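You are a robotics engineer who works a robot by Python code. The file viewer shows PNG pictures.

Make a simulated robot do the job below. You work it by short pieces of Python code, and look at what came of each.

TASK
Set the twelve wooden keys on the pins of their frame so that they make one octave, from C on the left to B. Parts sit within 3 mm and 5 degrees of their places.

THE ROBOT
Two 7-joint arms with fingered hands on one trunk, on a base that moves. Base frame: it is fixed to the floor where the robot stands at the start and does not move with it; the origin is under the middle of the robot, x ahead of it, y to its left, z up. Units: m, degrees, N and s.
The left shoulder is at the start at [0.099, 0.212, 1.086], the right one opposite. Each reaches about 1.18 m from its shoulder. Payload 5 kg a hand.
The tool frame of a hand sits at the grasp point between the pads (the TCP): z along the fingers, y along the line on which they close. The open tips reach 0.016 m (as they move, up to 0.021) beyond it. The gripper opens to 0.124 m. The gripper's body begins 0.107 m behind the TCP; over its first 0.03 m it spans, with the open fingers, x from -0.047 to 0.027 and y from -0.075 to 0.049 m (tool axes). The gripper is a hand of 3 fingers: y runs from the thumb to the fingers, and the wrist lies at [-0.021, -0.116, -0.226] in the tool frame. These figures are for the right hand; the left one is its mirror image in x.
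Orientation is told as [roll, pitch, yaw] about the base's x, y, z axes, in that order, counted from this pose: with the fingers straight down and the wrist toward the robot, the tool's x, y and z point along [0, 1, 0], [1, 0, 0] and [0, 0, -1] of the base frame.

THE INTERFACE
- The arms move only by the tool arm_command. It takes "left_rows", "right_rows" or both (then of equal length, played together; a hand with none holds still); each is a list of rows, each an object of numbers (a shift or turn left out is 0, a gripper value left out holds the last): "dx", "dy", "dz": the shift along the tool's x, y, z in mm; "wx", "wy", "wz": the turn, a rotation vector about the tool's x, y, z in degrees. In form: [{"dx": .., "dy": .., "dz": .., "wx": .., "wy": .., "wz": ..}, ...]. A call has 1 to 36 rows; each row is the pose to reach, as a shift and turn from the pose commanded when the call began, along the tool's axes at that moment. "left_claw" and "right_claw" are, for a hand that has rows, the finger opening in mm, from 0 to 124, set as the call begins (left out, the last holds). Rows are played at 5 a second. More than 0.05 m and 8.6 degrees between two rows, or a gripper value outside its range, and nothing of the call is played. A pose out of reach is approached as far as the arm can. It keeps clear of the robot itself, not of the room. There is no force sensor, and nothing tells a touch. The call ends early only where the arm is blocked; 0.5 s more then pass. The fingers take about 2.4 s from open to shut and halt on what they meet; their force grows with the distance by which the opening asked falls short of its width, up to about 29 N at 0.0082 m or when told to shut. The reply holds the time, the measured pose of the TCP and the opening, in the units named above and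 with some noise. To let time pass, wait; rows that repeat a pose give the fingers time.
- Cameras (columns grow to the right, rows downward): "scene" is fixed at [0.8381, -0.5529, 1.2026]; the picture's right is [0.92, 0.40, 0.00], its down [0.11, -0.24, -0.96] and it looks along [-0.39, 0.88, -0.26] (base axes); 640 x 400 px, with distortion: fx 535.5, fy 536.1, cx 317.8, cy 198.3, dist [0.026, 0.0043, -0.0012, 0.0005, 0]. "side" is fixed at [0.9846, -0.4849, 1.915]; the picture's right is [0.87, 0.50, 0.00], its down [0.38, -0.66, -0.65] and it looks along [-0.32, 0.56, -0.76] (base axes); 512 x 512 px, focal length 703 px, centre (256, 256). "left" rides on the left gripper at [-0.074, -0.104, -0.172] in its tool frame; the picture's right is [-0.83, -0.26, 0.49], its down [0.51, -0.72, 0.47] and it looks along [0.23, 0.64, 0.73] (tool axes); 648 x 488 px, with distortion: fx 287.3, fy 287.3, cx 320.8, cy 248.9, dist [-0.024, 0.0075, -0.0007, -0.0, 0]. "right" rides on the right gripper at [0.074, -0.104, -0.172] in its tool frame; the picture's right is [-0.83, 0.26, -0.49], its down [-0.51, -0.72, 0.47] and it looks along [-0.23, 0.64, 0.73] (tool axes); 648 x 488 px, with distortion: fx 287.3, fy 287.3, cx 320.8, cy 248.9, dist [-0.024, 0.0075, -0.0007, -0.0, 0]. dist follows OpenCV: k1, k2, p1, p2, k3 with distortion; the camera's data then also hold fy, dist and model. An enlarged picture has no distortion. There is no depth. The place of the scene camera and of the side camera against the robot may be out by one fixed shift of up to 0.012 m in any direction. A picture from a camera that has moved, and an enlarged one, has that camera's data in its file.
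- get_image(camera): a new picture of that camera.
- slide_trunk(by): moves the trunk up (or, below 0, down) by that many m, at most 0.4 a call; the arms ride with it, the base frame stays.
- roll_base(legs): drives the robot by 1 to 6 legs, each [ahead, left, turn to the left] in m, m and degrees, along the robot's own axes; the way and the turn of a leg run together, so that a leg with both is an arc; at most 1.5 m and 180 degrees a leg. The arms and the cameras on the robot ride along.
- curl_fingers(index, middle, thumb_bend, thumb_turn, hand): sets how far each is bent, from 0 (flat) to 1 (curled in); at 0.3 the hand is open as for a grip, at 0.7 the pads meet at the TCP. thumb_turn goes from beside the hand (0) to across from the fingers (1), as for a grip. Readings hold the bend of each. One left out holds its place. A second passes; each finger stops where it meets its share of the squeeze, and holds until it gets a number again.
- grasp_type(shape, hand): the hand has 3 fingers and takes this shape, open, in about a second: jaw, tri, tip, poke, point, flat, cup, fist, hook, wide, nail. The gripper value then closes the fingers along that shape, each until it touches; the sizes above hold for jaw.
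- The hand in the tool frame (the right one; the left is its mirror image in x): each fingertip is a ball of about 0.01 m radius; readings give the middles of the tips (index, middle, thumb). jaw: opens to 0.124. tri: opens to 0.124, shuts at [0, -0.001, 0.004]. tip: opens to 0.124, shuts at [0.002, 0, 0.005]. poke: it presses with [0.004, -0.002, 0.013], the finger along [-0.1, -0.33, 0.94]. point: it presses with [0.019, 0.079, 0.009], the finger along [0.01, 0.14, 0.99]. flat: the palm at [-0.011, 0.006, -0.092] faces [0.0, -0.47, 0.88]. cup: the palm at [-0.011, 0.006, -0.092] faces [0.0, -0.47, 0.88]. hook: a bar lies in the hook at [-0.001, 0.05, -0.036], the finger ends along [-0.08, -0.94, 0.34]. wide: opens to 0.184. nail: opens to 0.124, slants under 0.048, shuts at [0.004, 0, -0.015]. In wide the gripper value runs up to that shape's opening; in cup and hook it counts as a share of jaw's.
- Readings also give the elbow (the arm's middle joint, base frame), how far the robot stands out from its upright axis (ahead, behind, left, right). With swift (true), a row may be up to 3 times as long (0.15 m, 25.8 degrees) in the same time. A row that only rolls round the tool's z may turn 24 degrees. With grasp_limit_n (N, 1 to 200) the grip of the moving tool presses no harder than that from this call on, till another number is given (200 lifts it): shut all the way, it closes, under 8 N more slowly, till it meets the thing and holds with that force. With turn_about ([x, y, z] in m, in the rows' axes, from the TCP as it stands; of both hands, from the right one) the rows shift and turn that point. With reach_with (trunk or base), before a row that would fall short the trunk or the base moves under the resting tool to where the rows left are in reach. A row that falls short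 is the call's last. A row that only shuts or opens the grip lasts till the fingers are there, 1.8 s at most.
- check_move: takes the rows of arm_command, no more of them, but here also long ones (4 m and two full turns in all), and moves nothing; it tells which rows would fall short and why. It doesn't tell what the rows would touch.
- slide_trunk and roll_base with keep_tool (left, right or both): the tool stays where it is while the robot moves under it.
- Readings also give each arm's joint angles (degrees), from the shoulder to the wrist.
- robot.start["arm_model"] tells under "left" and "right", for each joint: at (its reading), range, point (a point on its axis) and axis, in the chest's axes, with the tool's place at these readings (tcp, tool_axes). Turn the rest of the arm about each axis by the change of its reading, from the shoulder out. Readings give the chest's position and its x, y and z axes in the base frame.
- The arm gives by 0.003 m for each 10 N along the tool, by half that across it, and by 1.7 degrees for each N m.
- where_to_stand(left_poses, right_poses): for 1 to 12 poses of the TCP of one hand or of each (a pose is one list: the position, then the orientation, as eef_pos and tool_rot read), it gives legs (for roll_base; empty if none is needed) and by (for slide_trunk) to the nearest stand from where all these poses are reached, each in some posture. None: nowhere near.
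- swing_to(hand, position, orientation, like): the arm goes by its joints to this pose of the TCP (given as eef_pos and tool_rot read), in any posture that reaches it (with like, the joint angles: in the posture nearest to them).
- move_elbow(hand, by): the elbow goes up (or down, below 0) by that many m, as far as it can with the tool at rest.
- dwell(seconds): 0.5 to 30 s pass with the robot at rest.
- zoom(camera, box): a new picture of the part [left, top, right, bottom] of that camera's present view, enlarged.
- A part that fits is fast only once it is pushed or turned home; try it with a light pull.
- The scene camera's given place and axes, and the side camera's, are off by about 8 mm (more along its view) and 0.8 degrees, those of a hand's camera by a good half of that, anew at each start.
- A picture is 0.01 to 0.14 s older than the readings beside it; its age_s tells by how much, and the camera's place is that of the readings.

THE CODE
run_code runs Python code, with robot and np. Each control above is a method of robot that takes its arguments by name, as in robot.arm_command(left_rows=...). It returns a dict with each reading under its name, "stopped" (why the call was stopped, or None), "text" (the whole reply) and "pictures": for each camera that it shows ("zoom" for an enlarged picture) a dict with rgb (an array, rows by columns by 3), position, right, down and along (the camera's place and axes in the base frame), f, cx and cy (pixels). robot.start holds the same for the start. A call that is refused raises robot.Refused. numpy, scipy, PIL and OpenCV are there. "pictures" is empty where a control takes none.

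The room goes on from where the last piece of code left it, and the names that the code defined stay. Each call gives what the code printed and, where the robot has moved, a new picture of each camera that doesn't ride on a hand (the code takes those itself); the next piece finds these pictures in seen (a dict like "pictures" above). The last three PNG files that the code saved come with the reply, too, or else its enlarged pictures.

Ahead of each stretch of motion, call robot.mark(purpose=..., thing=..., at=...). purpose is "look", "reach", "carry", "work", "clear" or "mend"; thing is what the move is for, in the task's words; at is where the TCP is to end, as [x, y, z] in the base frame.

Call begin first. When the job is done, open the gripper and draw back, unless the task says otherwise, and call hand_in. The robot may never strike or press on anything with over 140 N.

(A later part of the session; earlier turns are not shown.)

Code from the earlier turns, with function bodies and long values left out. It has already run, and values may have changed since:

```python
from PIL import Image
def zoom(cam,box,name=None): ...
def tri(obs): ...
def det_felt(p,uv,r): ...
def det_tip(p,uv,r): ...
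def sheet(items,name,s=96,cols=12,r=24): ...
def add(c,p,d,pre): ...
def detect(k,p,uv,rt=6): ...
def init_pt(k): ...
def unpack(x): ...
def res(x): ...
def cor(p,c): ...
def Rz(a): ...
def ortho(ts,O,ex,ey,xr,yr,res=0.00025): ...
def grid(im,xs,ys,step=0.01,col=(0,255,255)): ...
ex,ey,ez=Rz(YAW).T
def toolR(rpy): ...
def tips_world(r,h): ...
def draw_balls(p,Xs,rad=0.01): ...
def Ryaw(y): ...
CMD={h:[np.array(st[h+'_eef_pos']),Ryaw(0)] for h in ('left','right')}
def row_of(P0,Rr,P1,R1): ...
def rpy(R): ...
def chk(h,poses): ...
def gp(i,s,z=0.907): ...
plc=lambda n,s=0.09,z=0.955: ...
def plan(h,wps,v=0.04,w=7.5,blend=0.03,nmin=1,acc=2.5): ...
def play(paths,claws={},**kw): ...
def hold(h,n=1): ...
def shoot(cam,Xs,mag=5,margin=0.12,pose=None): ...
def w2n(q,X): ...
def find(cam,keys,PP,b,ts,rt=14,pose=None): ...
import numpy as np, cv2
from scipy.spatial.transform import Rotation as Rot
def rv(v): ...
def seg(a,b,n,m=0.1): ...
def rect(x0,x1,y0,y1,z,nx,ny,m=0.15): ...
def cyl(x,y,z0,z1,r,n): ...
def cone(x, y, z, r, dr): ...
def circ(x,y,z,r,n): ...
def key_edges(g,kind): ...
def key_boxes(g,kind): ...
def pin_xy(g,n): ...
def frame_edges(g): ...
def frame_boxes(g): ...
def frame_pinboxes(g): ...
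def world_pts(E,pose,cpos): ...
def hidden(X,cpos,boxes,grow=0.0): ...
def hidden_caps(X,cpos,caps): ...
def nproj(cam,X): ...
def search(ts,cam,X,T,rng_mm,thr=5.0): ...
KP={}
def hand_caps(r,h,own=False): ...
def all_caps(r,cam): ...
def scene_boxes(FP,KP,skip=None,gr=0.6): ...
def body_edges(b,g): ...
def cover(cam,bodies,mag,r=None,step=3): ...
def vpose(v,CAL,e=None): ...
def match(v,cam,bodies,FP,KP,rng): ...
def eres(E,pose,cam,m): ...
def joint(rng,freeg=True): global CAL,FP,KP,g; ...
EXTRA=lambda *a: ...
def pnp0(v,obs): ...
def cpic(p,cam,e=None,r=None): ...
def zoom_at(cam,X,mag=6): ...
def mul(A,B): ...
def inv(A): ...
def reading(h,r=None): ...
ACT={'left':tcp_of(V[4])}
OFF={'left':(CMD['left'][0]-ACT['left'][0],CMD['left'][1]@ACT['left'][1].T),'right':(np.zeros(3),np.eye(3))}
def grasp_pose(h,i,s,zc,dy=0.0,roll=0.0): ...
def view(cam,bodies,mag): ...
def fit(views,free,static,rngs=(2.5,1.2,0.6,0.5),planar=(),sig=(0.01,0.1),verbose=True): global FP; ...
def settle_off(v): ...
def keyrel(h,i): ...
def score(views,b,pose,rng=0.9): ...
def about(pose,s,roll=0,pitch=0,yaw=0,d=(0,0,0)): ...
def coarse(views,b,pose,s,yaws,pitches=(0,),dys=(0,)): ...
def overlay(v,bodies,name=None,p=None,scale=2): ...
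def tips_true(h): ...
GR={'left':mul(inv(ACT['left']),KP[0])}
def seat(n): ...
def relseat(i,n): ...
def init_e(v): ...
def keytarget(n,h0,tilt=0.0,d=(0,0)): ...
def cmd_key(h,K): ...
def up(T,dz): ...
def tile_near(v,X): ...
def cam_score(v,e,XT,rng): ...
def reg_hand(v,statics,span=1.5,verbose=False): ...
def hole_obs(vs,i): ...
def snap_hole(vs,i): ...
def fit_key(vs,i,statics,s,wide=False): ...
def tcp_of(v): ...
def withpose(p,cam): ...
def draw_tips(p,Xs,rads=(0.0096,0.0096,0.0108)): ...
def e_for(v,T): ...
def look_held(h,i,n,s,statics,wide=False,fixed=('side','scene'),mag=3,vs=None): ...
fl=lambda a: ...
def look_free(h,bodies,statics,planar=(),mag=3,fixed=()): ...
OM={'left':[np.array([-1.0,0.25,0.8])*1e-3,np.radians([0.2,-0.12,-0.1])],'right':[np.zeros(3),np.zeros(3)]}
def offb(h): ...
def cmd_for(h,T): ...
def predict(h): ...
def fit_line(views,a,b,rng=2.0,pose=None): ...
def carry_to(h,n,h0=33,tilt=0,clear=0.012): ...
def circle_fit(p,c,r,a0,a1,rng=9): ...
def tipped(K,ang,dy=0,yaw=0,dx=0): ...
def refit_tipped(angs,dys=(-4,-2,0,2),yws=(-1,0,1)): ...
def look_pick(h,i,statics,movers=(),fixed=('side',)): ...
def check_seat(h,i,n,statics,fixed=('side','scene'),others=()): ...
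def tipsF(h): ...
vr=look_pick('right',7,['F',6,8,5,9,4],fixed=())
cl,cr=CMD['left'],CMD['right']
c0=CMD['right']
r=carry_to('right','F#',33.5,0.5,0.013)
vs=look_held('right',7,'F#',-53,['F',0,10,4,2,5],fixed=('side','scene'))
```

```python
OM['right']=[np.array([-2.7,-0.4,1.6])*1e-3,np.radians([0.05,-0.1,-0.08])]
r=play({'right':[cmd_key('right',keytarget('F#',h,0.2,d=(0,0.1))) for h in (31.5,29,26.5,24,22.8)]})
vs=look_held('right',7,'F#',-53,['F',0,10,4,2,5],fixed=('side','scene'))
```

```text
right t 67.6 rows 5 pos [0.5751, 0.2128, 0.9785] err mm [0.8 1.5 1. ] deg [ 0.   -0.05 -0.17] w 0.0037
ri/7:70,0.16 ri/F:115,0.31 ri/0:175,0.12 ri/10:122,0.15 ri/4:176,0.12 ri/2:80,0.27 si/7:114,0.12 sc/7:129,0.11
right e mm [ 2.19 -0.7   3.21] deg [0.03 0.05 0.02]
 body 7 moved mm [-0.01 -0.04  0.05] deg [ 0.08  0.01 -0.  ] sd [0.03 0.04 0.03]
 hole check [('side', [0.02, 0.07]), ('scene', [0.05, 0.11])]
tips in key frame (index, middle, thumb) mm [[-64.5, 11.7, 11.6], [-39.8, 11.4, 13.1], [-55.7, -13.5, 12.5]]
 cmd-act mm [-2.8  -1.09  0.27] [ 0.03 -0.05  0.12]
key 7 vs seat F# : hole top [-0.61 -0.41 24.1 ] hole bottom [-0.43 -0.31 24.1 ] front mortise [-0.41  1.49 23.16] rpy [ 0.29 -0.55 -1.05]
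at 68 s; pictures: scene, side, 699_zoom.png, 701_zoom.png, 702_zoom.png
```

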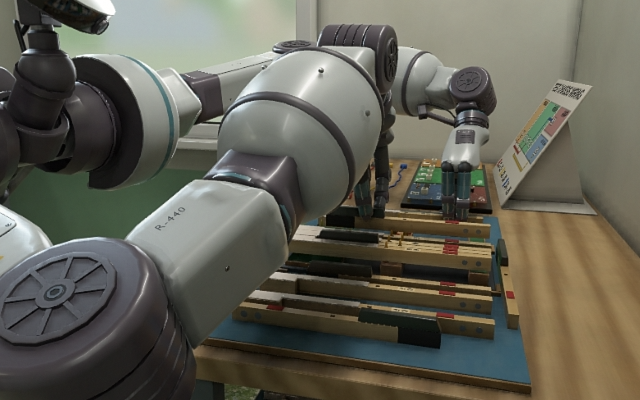

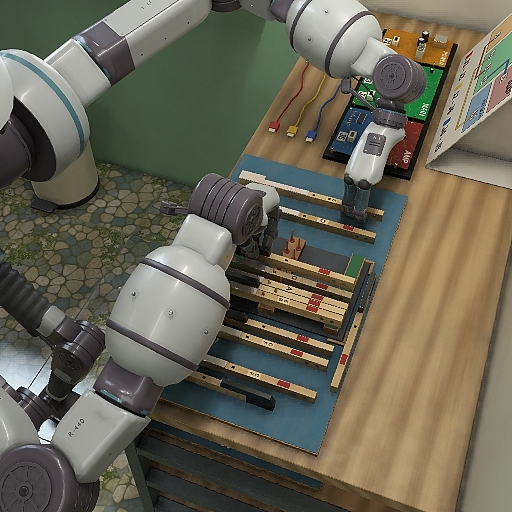

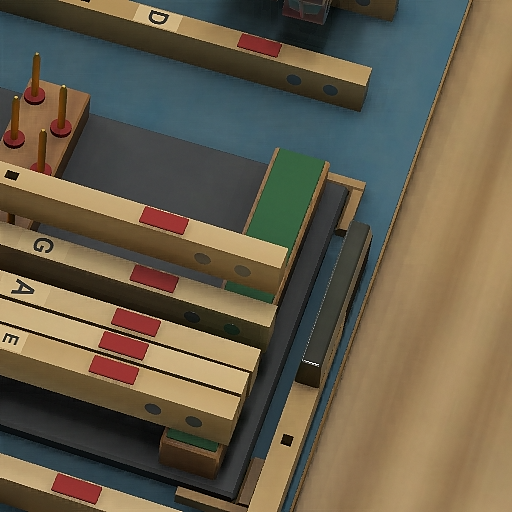

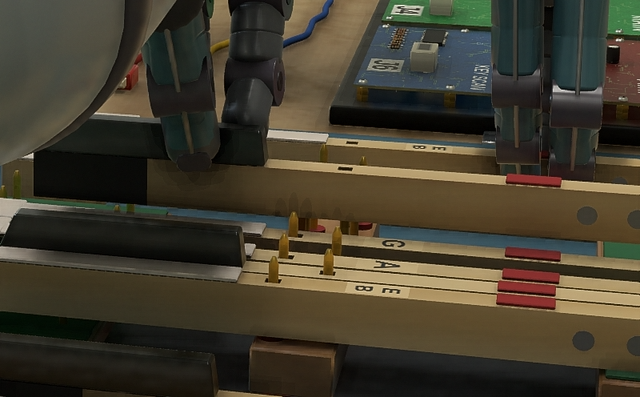

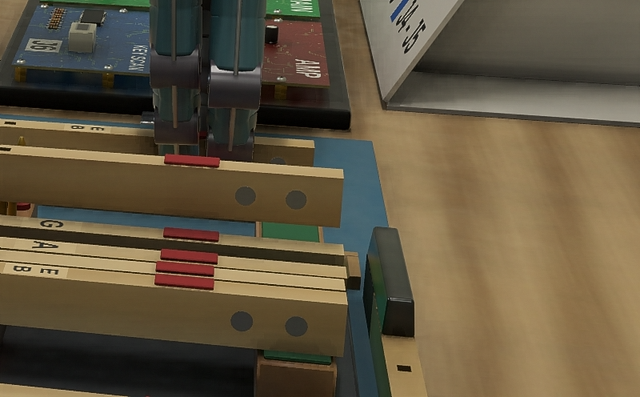

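```python
r=play({'right':[cmd_key('right',keytarget('F#',h,t,d=(0,0.0))) for h,t in ((22.8,0.9),(20.5,1.9),(17.5,2.6),(14.5,2.9),(13.3,2.9))]})
vs=look_held('right',7,'F#',-53,['F',0,10,4,2,5],fixed=('side','scene'))
```

```text
right t 68.9 rows 5 pos [0.573, 0.2135, 0.965] err mm [-0.8  2.3  0.1] deg [0.09 0.25 0.06] w 0.0037
ri/7:58,0.17 ri/F:122,0.27 ri/0:169,0.13 ri/10:122,0.18 ri/4:176,0.14 ri/2:79,0.26 si/7:93,0.12 sc/7:82,0.11
right e mm [ 0.82 -0.92 -0.48] deg [-0.02  0.15  0.09]
 body 7 moved mm [ 0.02  0.01 -0.01] deg [0.05 0.01 0.  ] sd [0.04 0.05 0.04]
 hole check [('side', [0.01, -0.04]), ('scene', [-0.06, -0.24])]
tips in key frame (index, middle, thumb) mm [[-64.5, 11.8, 11.8], [-39.9, 11.6, 13.2], [-56.6, -13.2, 12.9]]
 cmd-act mm [-1.87 -1.14 -0.33] [-0.08 -0.25 -0.16]
key 7 vs seat F# : hole top [-1.41  0.48 14.31] hole bottom [-0.45  0.53 14.33] front mortise [-0.33  0.69  9.35] rpy [ 0.13 -2.91 -0.1 ]
at 69 s; pictures: scene, side, 714_zoom.png, 716_zoom.png, 717_zoom.png
```

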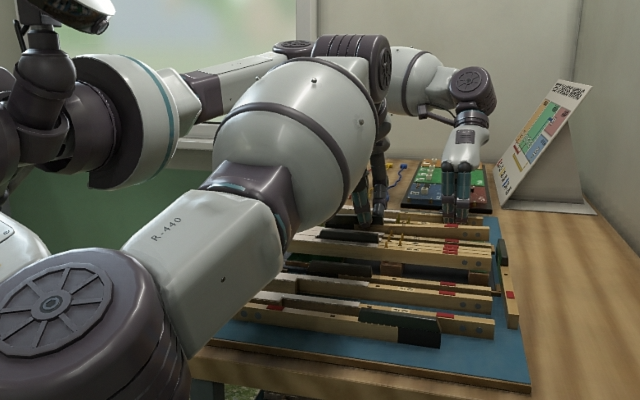

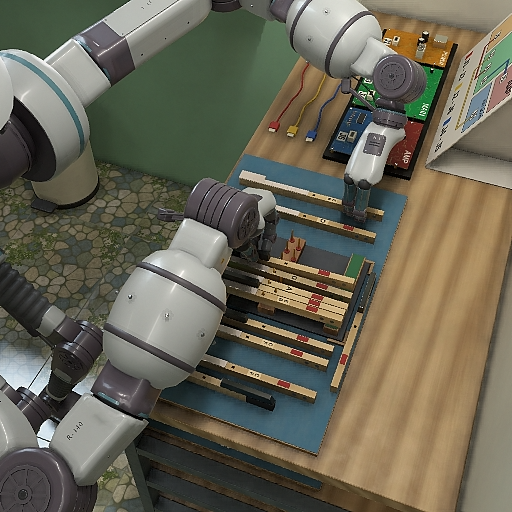

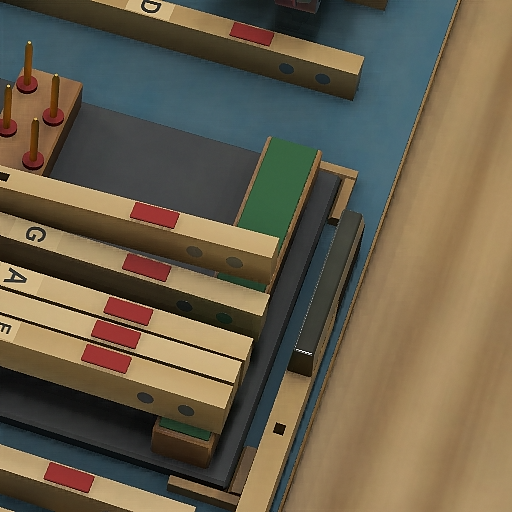

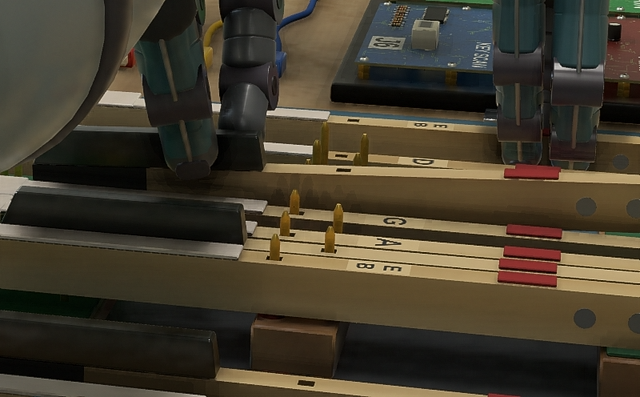

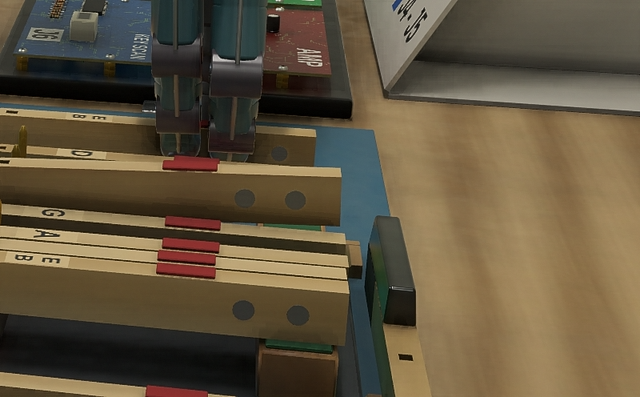

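```python
c0=CMD['right']
r=play({'right':[(c0[0]+(-ez*8.2*f-ey*0.45*min(1,2*f)+ex*0.5*f)*1e-3,c0[1]) for f in (0.2,0.5,0.8,1)]})
vs=look_held('right',7,'F#',-53,['F',0,10,4,2,5],fixed=('side','scene')); tipsF('right')
hb,fb,e=relseat(7,'F#')
if fb[2]<4 and abs(fb[1])<1.3:
    robot.mark(purpose='clear',thing='black key (F sharp)',at=fl(ACT['right'][0]+[0,0,0.025]))
    r=play({'right':hold('right',1)},{'right':19})
    vs=check_seat('right',7,'F#',['F',0,10,4,2,5],others=(0,))
```

```text
right t 69.9 rows 4 pos [0.5755, 0.2119, 0.9577] err mm [1.1 1.1 1. ] deg [0.09 0.25 0.06] w 0.0036
ri/7:32,0.12 ri/F:119,0.23 ri/0:52,0.62 ri/10:122,0.17 ri/4:176,0.15 ri/2:79,0.27 si/7:76,0.05 sc/7:70,0.06
right e mm [ 1.55 -2.13  2.09] deg [-0.04  0.14  0.04]
 body 7 moved mm [ 0.16 -0.02 -0.  ] deg [-0.03  0.    0.05] sd [0.04 0.06 0.05]
 hole check [('side', [-0.16, -0.11])]
tips in key frame (index, middle, thumb) mm [[-64.6, 11.9, 11.5], [-39.9, 11.7, 13.1], [-56.7, -13.1, 13.0]]
 cmd-act mm [-1.93 -1.15  0.09] [-0.1  -0.29 -0.16]
key 7 vs seat F# : hole top [-0.85  0.08  5.47] hole bottom [0.02 0.31 5.49] front mortise [0.12 0.48 0.99] rpy [ 0.71 -2.63 -0.1 ]
tips vs frame [[-47.9, -72.2, 33.1], [-23.3, -72.4, 35.8], [-40.1, -97.1, 34.6]]
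key 7 vs seat F# : hole top [-0.85  0.08  5.47] hole bottom [0.02 0.31 5.49] front mortise [0.12 0.48 0.99] rpy [ 0.71 -2.63 -0.1 ]
right t 71.4 rows 1 pos [0.5742, 0.2128, 0.9567] err mm [-0.2  2.   0. ] deg [0.11 0.15 0.05] w 0.0195
[(52.9, 0.0, 0.0), (52.0, 0.0, -1.5), (40.3, 0.0, -3.0)]
ri/7:29,0.13 ri/0:125,0.13 ri/F:120,0.32 ri/10:112,0.25 ri/4:176,0.18 ri/2:79,0.24 si/7:64,0.07 si/0:83,0.07 sc/7:35,0.07 sc/0:89,0.18
right e mm [ 0.58 -2.24  0.26] deg [-0.09  0.24 -0.03]
 body 7 moved mm [-0.97 -0.41  0.24] deg [ 0.55  0.13 -0.39] sd [0.04 0.08 0.08]
 body 0 moved mm [0.01 0.05 0.02] deg [-0.1   0.06  0.47] sd [0.03 0.03 0.04]
key 7 vs seat F# : hole top [-1.02 -0.26  0.24] hole bottom [-1.04 -0.07  0.24] front mortise [-1.03  0.59  0.32] rpy [ 0.57  0.05 -0.39]
key 0 vs seat G : hole top [ 1.   -0.33  0.25] hole bottom [ 0.97 -0.34  0.25] front mortise [ 0.97 -0.37  0.46] rpy [-0.01  0.09  0.02]
at 71 s; pictures: scene, side, 743_zoom.png, 745_zoom.png, 746_zoom.png
```

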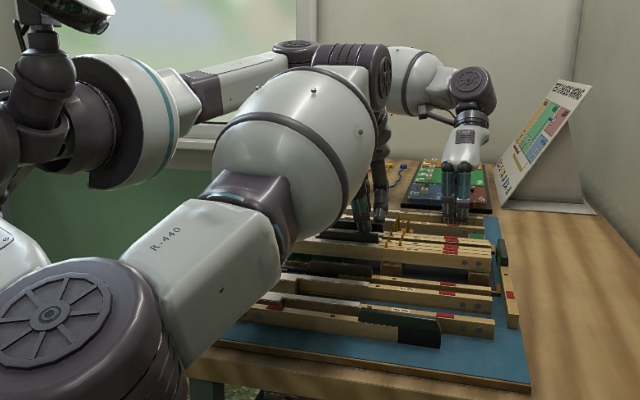

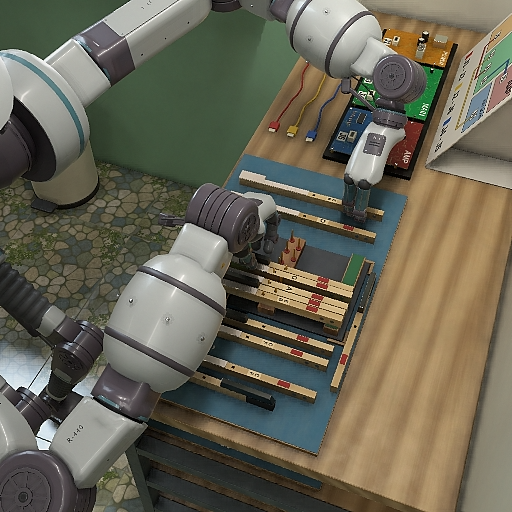

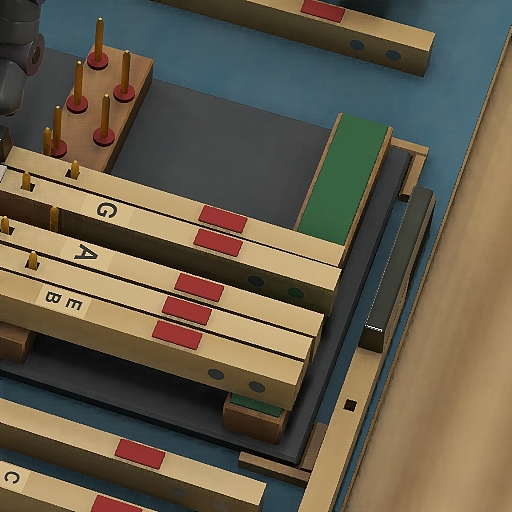

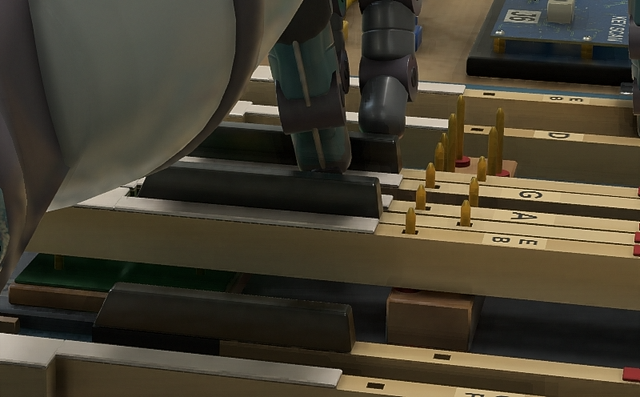

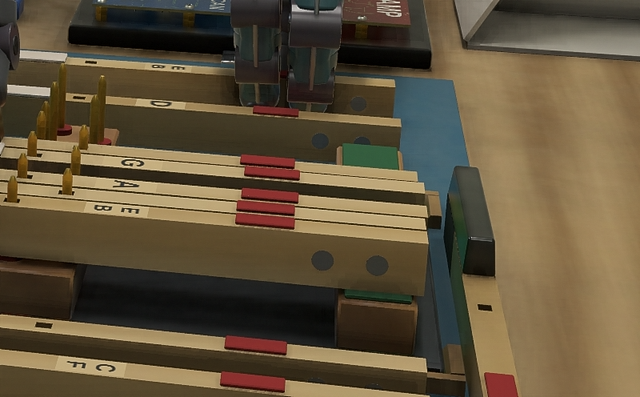

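```python
def goto_pick(h,T,dz=0.013,zt=0.985,claw=None,other=None,blend=(0.014,0.035)):
    Tq=cmd_for(h,up(T,dz)); c=CMD[h]
    p={h:plan(h,[(np.r_[c[0][:2],zt],c[1]),(np.r_[Tq[0][:2],zt],Tq[1]),Tq],blend=list(blend))}
    if other: p.update(other)
    return play(p,{h:claw} if claw else {})
OM['right']=[np.array([-2.4,-0.7,1.4])*1e-3,np.radians([0.0,-0.1,-0.12])]
TR=grasp_pose('right',8,102,-2.8,dy=0.0,roll=-2.4)
robot.mark(purpose='reach',thing='C/F key',at=fl(TR[0]))
r=goto_pick('right',TR,zt=0.987); print(r['right_fingertips'])
vr=look_pick('right',8,['F',6,5,9,4],fixed=('side',))
overlay(vr[0],[9,6,8,4,'F'],'z1.png');
```

```text
right t 74.0 rows 11 pos [0.7465, 0.0287, 0.9252] err mm [ 0.7 -0.7 -0.7] deg [0.26 0.13 0.01] w 0.0195
[[0.0081, 0.0197, 0.0048], [-0.0157, 0.0185, 0.0053], [0.0002, -0.0199, 0.0034]]
ri/8:142,0.09 ri/F:146,0.35 ri/6:168,0.15 ri/5:61,0.15 ri/9:95,0.09 ri/4:168,0.18 si/8:59,0.09
right e mm [ 0.4  -1.65  0.01] deg [-0.17  0.12  0.06]
 body 8 moved mm [ 0.    0.03 -0.2 ] deg [-0.2   0.04 -0.01] sd [0.08 0.15 0.28]
 cmd-act mm [-1.69 -0.26  0.6 ] [-0.03 -0.15 -0.1 ] key rpy [-0.01 -0.06  8.92]
tips in key frame (index, middle, thumb) mm [[93.5, 19.3, 11.8], [117.3, 18.1, 11.3], [101.3, -20.3, 11.4]]
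at 74 s; pictures: scene, side, z1.png
```

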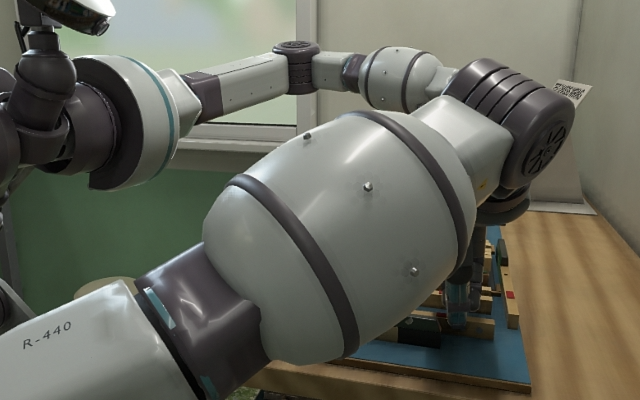

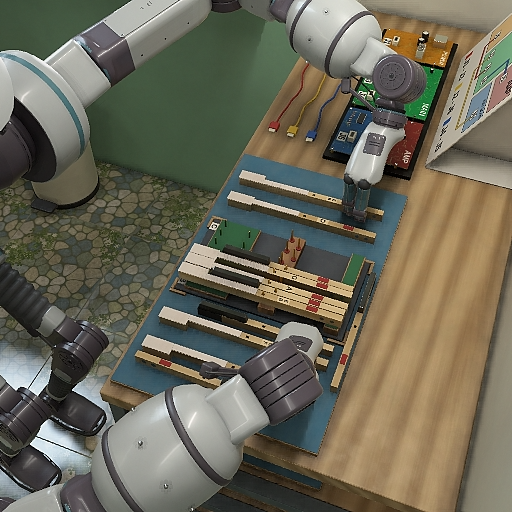

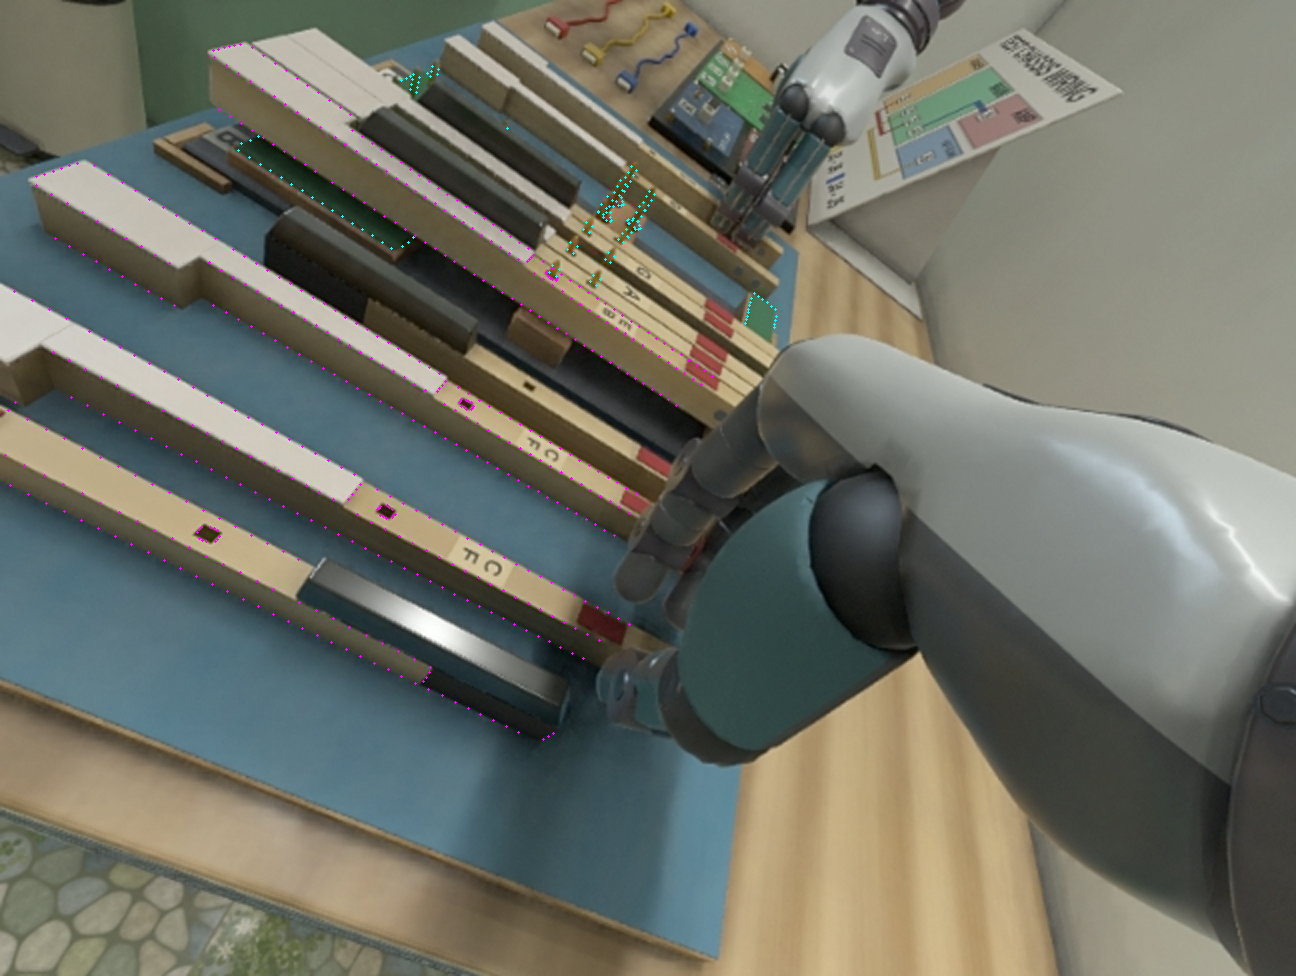

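```python
def descend(h,dz,dy=0,dx=0):
    c=CMD[h]; return play({h:[(c[0]+(-ez*dz*f+(ey*dy+ex*dx)*min(1,2*f))*1e-3,c[1]) for f in (0.25,0.6,0.88,1)]})
def grip_lift(h,i,n,s,thing,sag,lift=(3,11,22,32,36),dz=0.0):
    c=CMD[h]; r=play({h:[(c[0]-ez*dz*1e-3,c[1])]*(3 if dz else 1)},{h:0},grasp_limit_n=20)
    GR[h]=mul(inv((ACT[h][0]-ez*dz*1e-3,ACT[h][1])),about(KP[i],s,0,sag,0))
    robot.mark(purpose='carry',thing=thing,at=fl(mul(seat(n),inv(GR[h]))[0]))
    c=CMD[h]; r=play({h:[(c[0]+[0,0,d*1e-3],c[1]) for d in lift]}); print(r[h+'_fingertips'])
def tipsK(h,i): return (tips_true(h)-KP[i][0])@KP[i][1]*1e3
r=descend('right',14.0,0.0)
vr=look_pick('right',8,['F',6,5,9,4],fixed=('side',)); t=tipsK('right',8)
if -4.5<t[:,2].mean()<-1.5 and np.abs(t[:,1]).min()>16:
    grip_lift('right',8,'F',102,'C/F key (F)',-2.0,lift=(3,12,25,37,42))
    vs=look_held('right',8,'F',102,['F',6,5,9,4],wide=True,fixed=('side',))
    overlay(vs[0],[9,6,8,4,'F'],'z1.png');
```

```text
right t 75.2 rows 4 pos [0.7474, 0.0304, 0.9129] err mm [1.6 1.  1. ] deg [0.26 0.13 0.01] w 0.0195
ri/8:139,0.12 ri/F:135,0.33 ri/6:166,0.14 ri/5:65,0.13 ri/9:92,0.09 ri/4:167,0.19 si/8:65,0.10
right e mm [ 0.66 -1.81  0.94] deg [-0.05  0.06  0.06]
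 body 8 moved mm [ 0.02 -0.03  0.05] deg [ 0.   -0.01 -0.01] sd [0.08 0.14 0.24]
 cmd-act mm [-2.89 -0.95  0.8 ] [-0.07 -0.16 -0.08] key rpy [-0.   -0.07  8.91]
tips in key frame (index, middle, thumb) mm [[94.7, 19.9, -2.5], [118.5, 18.7, -3.0], [102.6, -19.8, -2.9]]
right t 76.5 rows 1 pos [0.7474, 0.0304, 0.9128] err mm [1.6 1.  0.9] deg [0.26 0.13 0.01] w 0.008
right t 78.0 rows 5 pos [0.7469, 0.0317, 0.9532] err mm [ 1.1  2.3 -0.7] deg [0.27 0.03 0.01] w 0.0074
[[0.0071, 0.012, 0.0043], [-0.0159, 0.0125, 0.0055], [-0.0003, -0.0155, 0.0034]]
coarse [(93.1, -0.7, 0.7, 0.0), (91.6, -0.7, 1.4, -1.5), (90.7, -0.0, 1.4, 0.0)]
ri/8:135,0.08 ri/F:179,0.31 ri/6:164,0.14 ri/5:88,0.09 ri/9:40,0.06 ri/4:169,0.14 si/8:63,0.13
right e mm [ 1.49 -1.75  0.72] deg [-0.1   0.04 -0.02]
 body 8 moved mm [-0.07  0.26 -0.38] deg [-0.31  0.04  0.03] sd [0.08 0.15 0.27]
 hole check [('right', [-0.03, -0.03])]
tips in key frame (index, middle, thumb) mm [[95.7, 12.9, -2.3], [118.6, 13.8, -3.9], [103.5, -14.5, -3.2]]
 cmd-act mm [-1.49 -2.33  2.77] [-0.1  -0.06 -0.09]
key 8 vs seat F : hole top [  -1.41 -216.11   10.07] hole bottom [  -0.91 -216.38   10.08] front mortise [  -0.92 -214.43    6.63] rpy [-0.77 -1.52 -0.84]
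at 78 s; pictures: scene, side, z1.png
```

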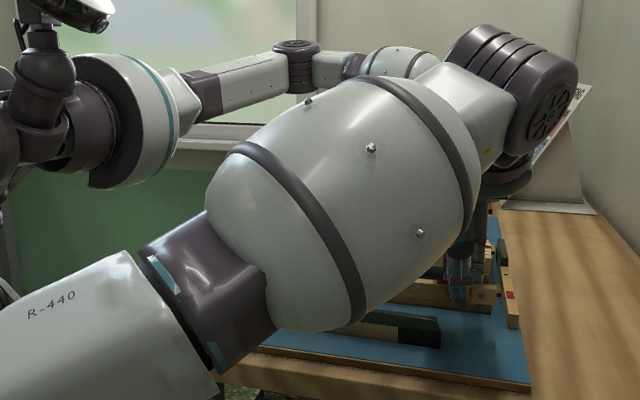

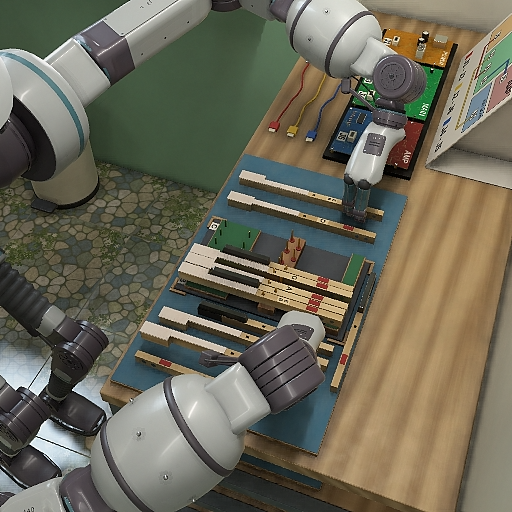

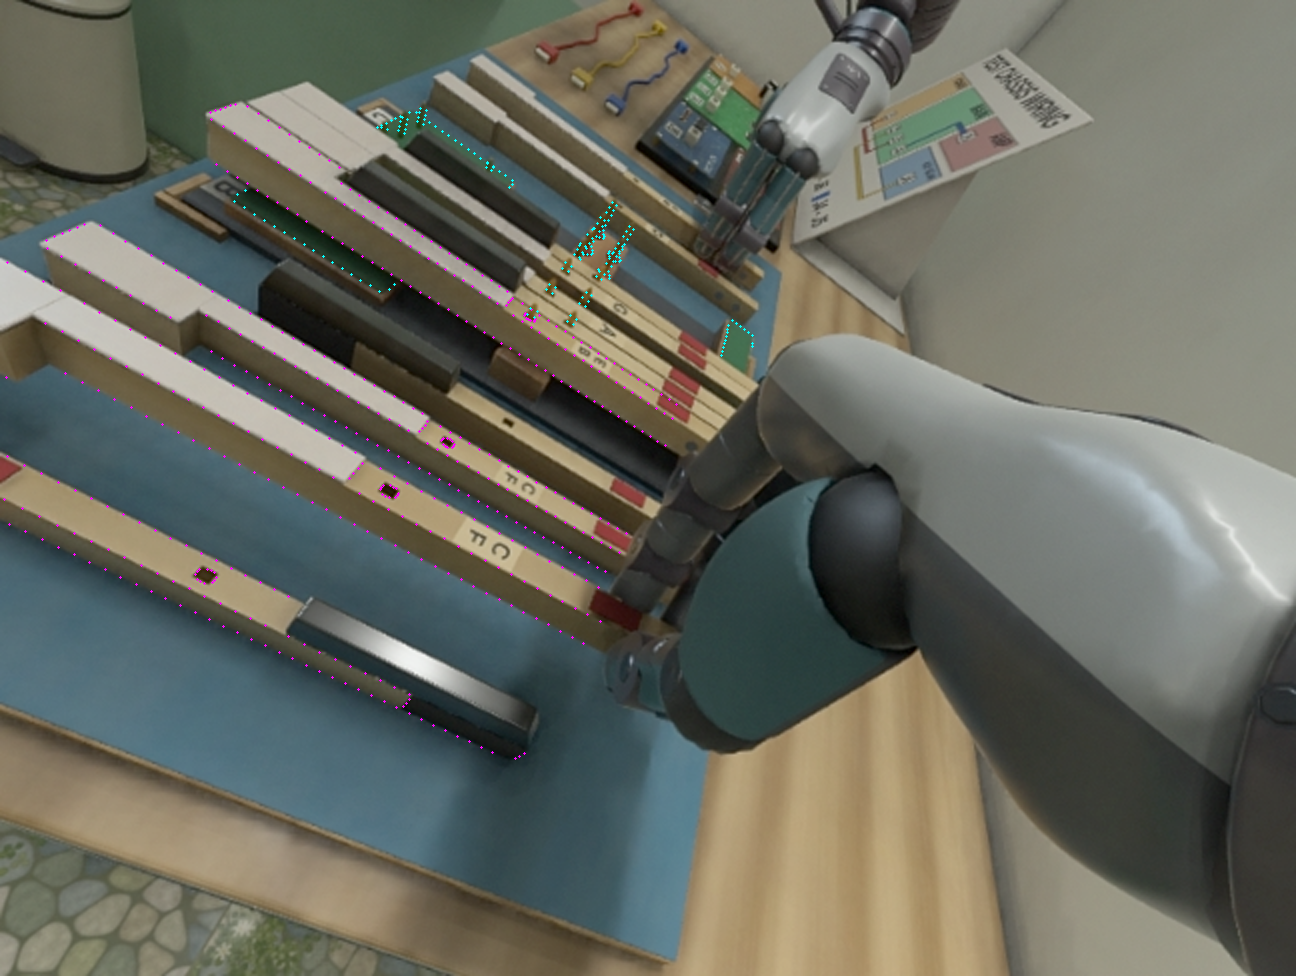

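```python
OFF['right']=(OFF['right'][0]*[1,0,1]+[0,-0.0003,0],OFF['right'][1])
r=carry_to('right','F',35.5,0,0.012); print(r['right_elbow'])
vs=look_held('right',8,'F',102,['F',0,10,4,2,7],fixed=('side','scene'))
overlay(vs[0],[8,7,0,10,4,'F'],'z1.png');
```

```text
right t 80.3 rows 9 pos [0.7134, 0.2454, 0.9757] err mm [ 0.  -0.9 -0.4] deg [-0.03 -0.2  -0.26] w 0.0073
[0.5728, -0.2421, 1.0234]
ri/8:135,0.09 ri/F:160,0.36 ri/0:164,0.10 ri/10:95,0.27 ri/4:112,0.21 ri/2:80,0.19 ri/7:68,0.15 si/8:60,0.14 sc/8:35,0.06
right e mm [ 2.07 -0.98 -0.93] deg [-0.12  0.21  0.  ]
 body 8 moved mm [ 0.01  0.02 -0.03] deg [ 0.    0.   -0.01] sd [0.04 0.05 0.07]
 hole check [('right', [-0.01, -0.05])]
tips in key frame (index, middle, thumb) mm [[95.6, 13.1, -2.4], [118.5, 14.0, -4.3], [103.4, -14.3, -3.5]]
 cmd-act mm [-2.76  1.66  2.87] [ 0.02 -0.03  0.21]
key 8 vs seat F : hole top [ 0.68 -1.77 34.32] hole bottom [ 0.83 -1.83 34.32] front mortise [ 0.8  -0.85 33.33] rpy [-0.19 -0.44 -0.42]
at 80 s; pictures: scene, side, z1.png
```

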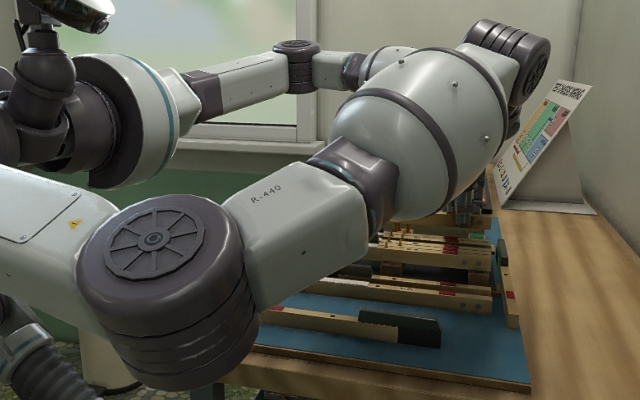

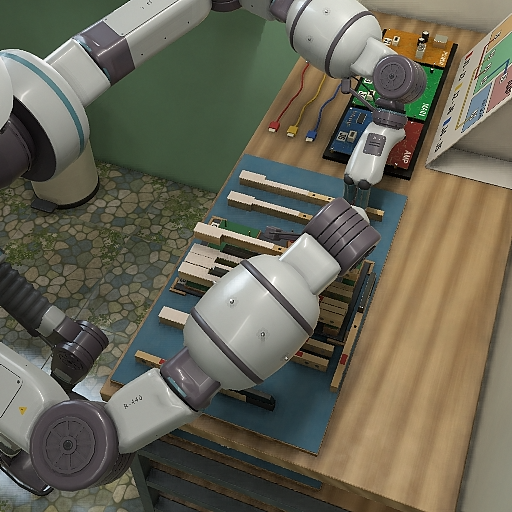

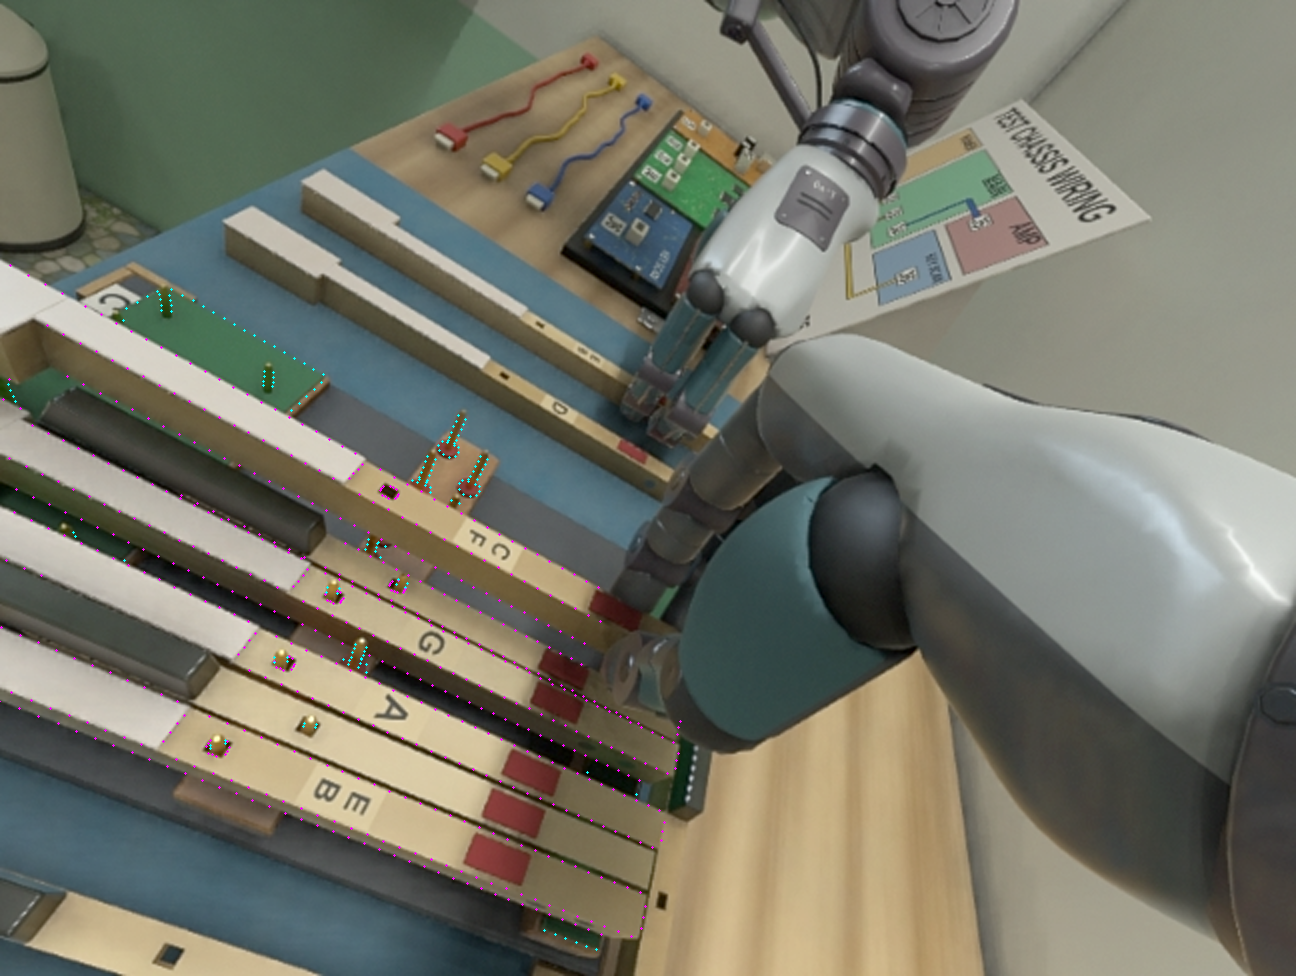

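```python
WBH={'left':np.array([0.7,0.45,0.6]),'right':np.array([0.7,0.7,0.6])}
def offb(h): return (WBH[h]*OFF[h][0]+(1-WBH[h])*OM[h][0], rv(0.5*Rot.from_matrix(OFF[h][1]).as_rotvec()+0.5*OM[h][1]))
OM['right']=[np.array([-2.5,0.0,1.6])*1e-3,np.radians([0.0,-0.12,0.0])]
r=play({'right':[cmd_key('right',keytarget('F',h,d=(0,0.1))) for h in (33.5,31,28,25.5,23.8,23.2)]})
vs=look_held('right',8,'F',102,['F',0,10,4,2,7],fixed=('side','scene'))
```

```text
right t 81.6 rows 6 pos [0.7132, 0.2493, 0.9636] err mm [ 0.8  1.  -0. ] deg [ 0.23  0.16 -0.04] w 0.0073
ri/8:116,0.08 ri/F:163,0.22 ri/0:161,0.12 ri/10:91,0.30 ri/4:110,0.27 ri/2:80,0.21 ri/7:65,0.08 si/8:57,0.16 sc/8:27,0.10
right e mm [ 1.31 -1.64  2.03] deg [-0.1   0.32  0.02]
 body 8 moved mm [ 0.01  0.02 -0.02] deg [-0.02 -0.01 -0.01] sd [0.05 0.06 0.09]
 hole check [('right', [-0.01, -0.05])]
tips in key frame (index, middle, thumb) mm [[95.7, 13.1, -2.4], [118.6, 13.9, -4.3], [103.4, -14.3, -3.4]]
 cmd-act mm [-2.13 -0.07  1.32] [-0.16 -0.11 -0.01]
key 8 vs seat F : hole top [-0.36  0.75 24.08] hole bottom [-0.33  0.81 24.08] front mortise [-0.3  -0.08 23.89] rpy [ 0.19 -0.07  0.38]
at 82 s; pictures: scene, side, 808_zoom.png, 810_zoom.png, 811_zoom.png
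```

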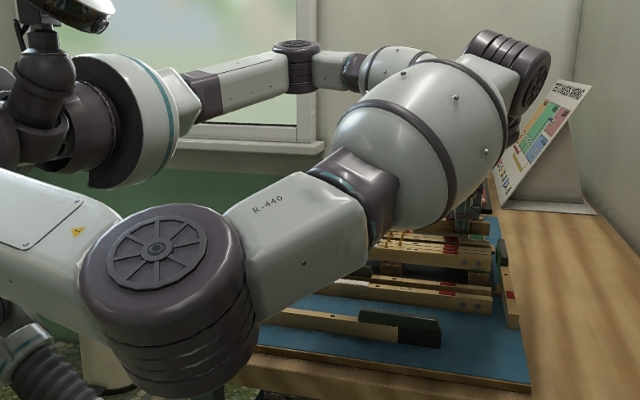

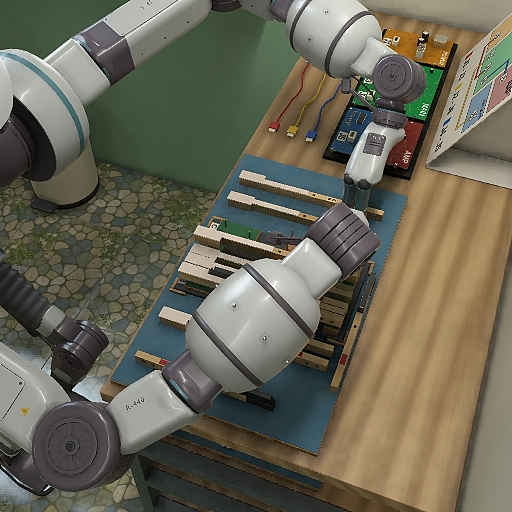

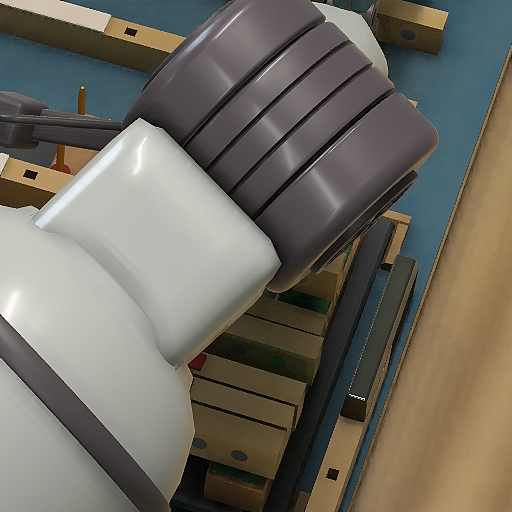

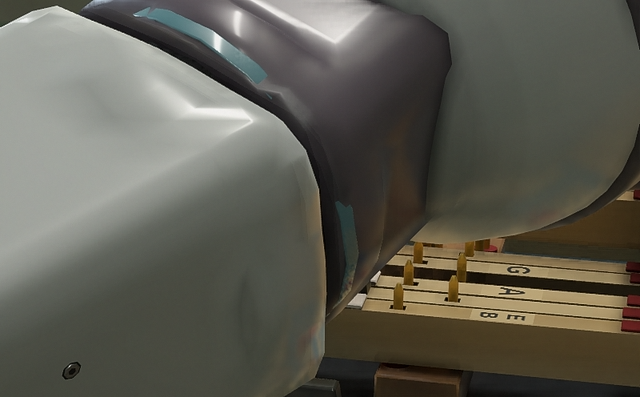

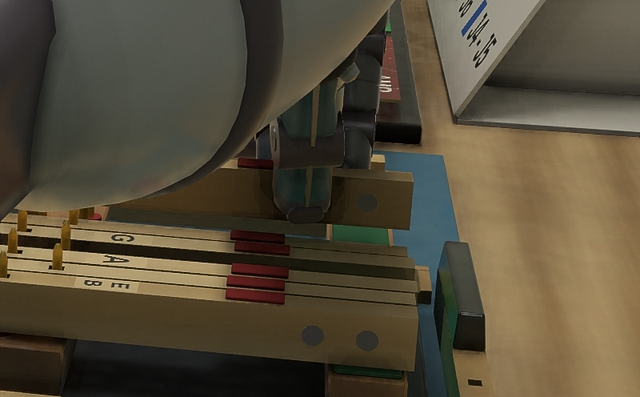

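```python
def ktg(n,h,t,d=(0,0),yaw=0):
    K=keytarget(n,h,t,d); return (K[0],Rz(yaw)@K[1])
r=play({'right':[cmd_key('right',ktg('F',h,t,(0,0.15),-0.08)) for h,t in ((22,0.6),(19,1.7),(16,2.7),(13.3,3.5),(11.3,4.1),(10.2,4.4))]})
vs=look_held('right',8,'F',102,['F',0,10,4,2,7],fixed=('side','scene')); tipsF('right')
Image.fromarray(np.hstack([tile_near(vs[1],mul(KP[8],(np.array([-0.13,0,0]),np.eye(3)))[0])['rgb'][:488],zoom('right',[0,100,420,416])['rgb']])).save('z1.png')
```

```text
right t 83.0 rows 6 pos [0.7099, 0.2473, 0.9589] err mm [-1.9  0.5  1.3] deg [ 0.06  0.39 -0.03] w 0.0073
ri/8:91,0.11 ri/F:178,0.20 ri/0:155,0.15 ri/10:90,0.28 ri/4:119,0.24 ri/2:80,0.19 ri/7:59,0.12 si/8:33,0.16 sc/8:28,0.13
right e mm [ 1.34 -0.94  0.85] deg [-0.18  0.12  0.06]
 body 8 moved mm [ 0.08  0.04 -0.04] deg [ 0.03 -0.01 -0.02] sd [0.05 0.06 0.09]
 hole check [('right', [-0.09, 0.03])]
tips in key frame (index, middle, thumb) mm [[95.6, 13.1, -2.6], [118.5, 14.0, -4.4], [103.3, -14.3, -3.5]]
 cmd-act mm [-1.53 -0.16  0.48] [ 0.05 -0.52 -0.03]
key 8 vs seat F : hole top [-1.45  0.34 12.27] hole bottom [-0.2   0.39 12.31] front mortise [0.09 0.62 3.48] rpy [ 0.17 -3.8  -0.1 ]
tips vs frame [[94.1, -57.3, 35.0], [117.1, -56.5, 34.7], [101.9, -84.7, 34.5]]
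at 83 s; pictures: scene, side, z1.png
```

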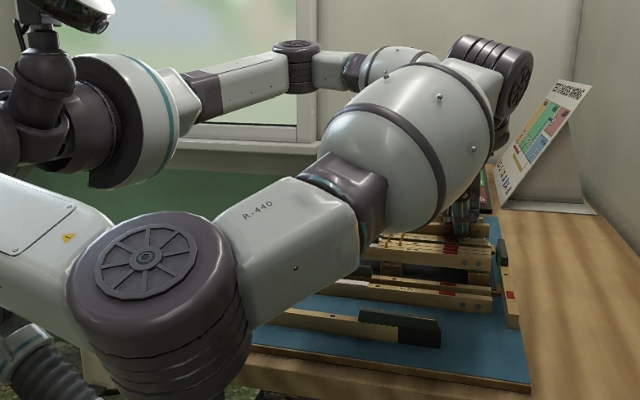

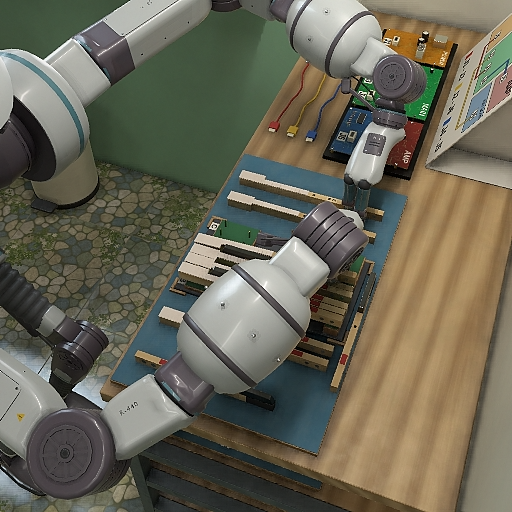

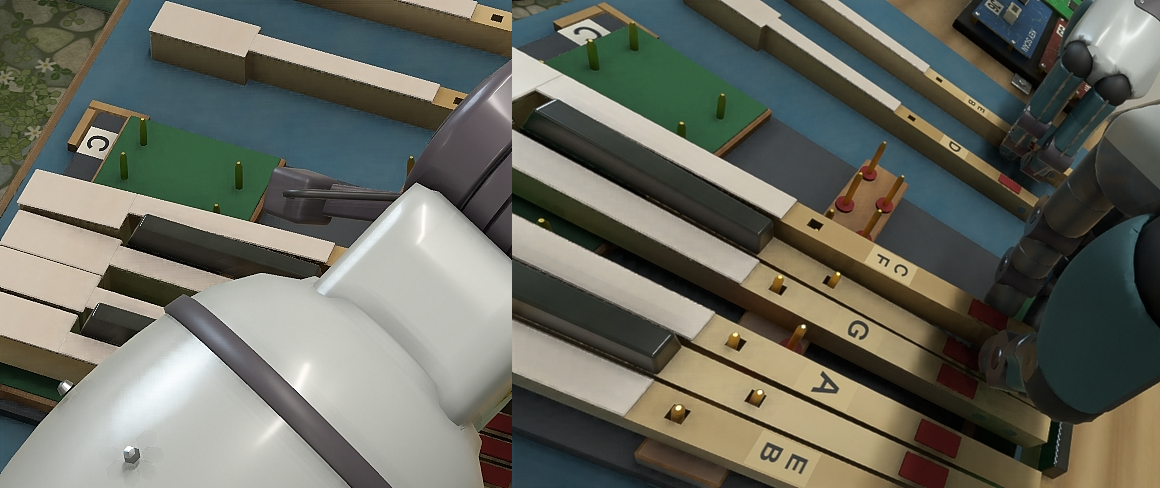

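```python
robot.mark(purpose='clear',thing='F key',at=fl(ACT['right'][0]+[0,0,0.025]))
r=play({'right':hold('right',1)},{'right':19})
vs=check_seat('right',8,'F',['F',0,10,4,2,7],others=(7,))
Image.fromarray(np.hstack([tile_near(vs[1],mul(KP[8],(np.array([-0.13,0,0]),np.eye(3)))[0])['rgb'][:488],zoom('right',[0,100,420,416])['rgb']])).save('z1.png')
```

```text
right t 84.3 rows 1 pos [0.7099, 0.2474, 0.959] err mm [-1.9  0.6  1.4] deg [ 0.06  0.39 -0.03] w 0.0175
[(52.2, 0.0, 0.0), (42.5, 2.0, 0.0), (37.8, 0.0, 1.5)]
ri/8:76,0.08 ri/7:57,0.17 ri/F:203,0.17 ri/0:144,0.14 ri/10:90,0.24 ri/4:120,0.24 ri/2:80,0.18 si/8:31,0.06 si/7:3,0.15 sc/8:19,0.04 sc/7:30,0.13
right e mm [ 1.25 -0.87  0.4 ] deg [-0.18  0.09  0.06]
 body 8 moved mm [0.85 0.02 0.14] deg [ 0.29  0.01 -0.07] sd [0.04 0.06 0.09]
 body 7 moved mm [-0.01  0.2  -0.23] deg [ 0.25 -0.04 -0.13] sd [0.04 0.06 0.1 ]
key 8 vs seat F : hole top [ 0.84 -0.11  0.14] hole bottom [ 0.86 -0.02  0.14] front mortise [0.85 0.14 0.04] rpy [ 0.29 -0.03 -0.07]
key 7 vs seat F# : hole top [-1.   -0.06  0.01] hole bottom [-0.99  0.21  0.01] front mortise [-0.98  1.09 -0.04] rpy [ 0.81 -0.03 -0.52]
at 84 s; pictures: scene, side, z1.png
```

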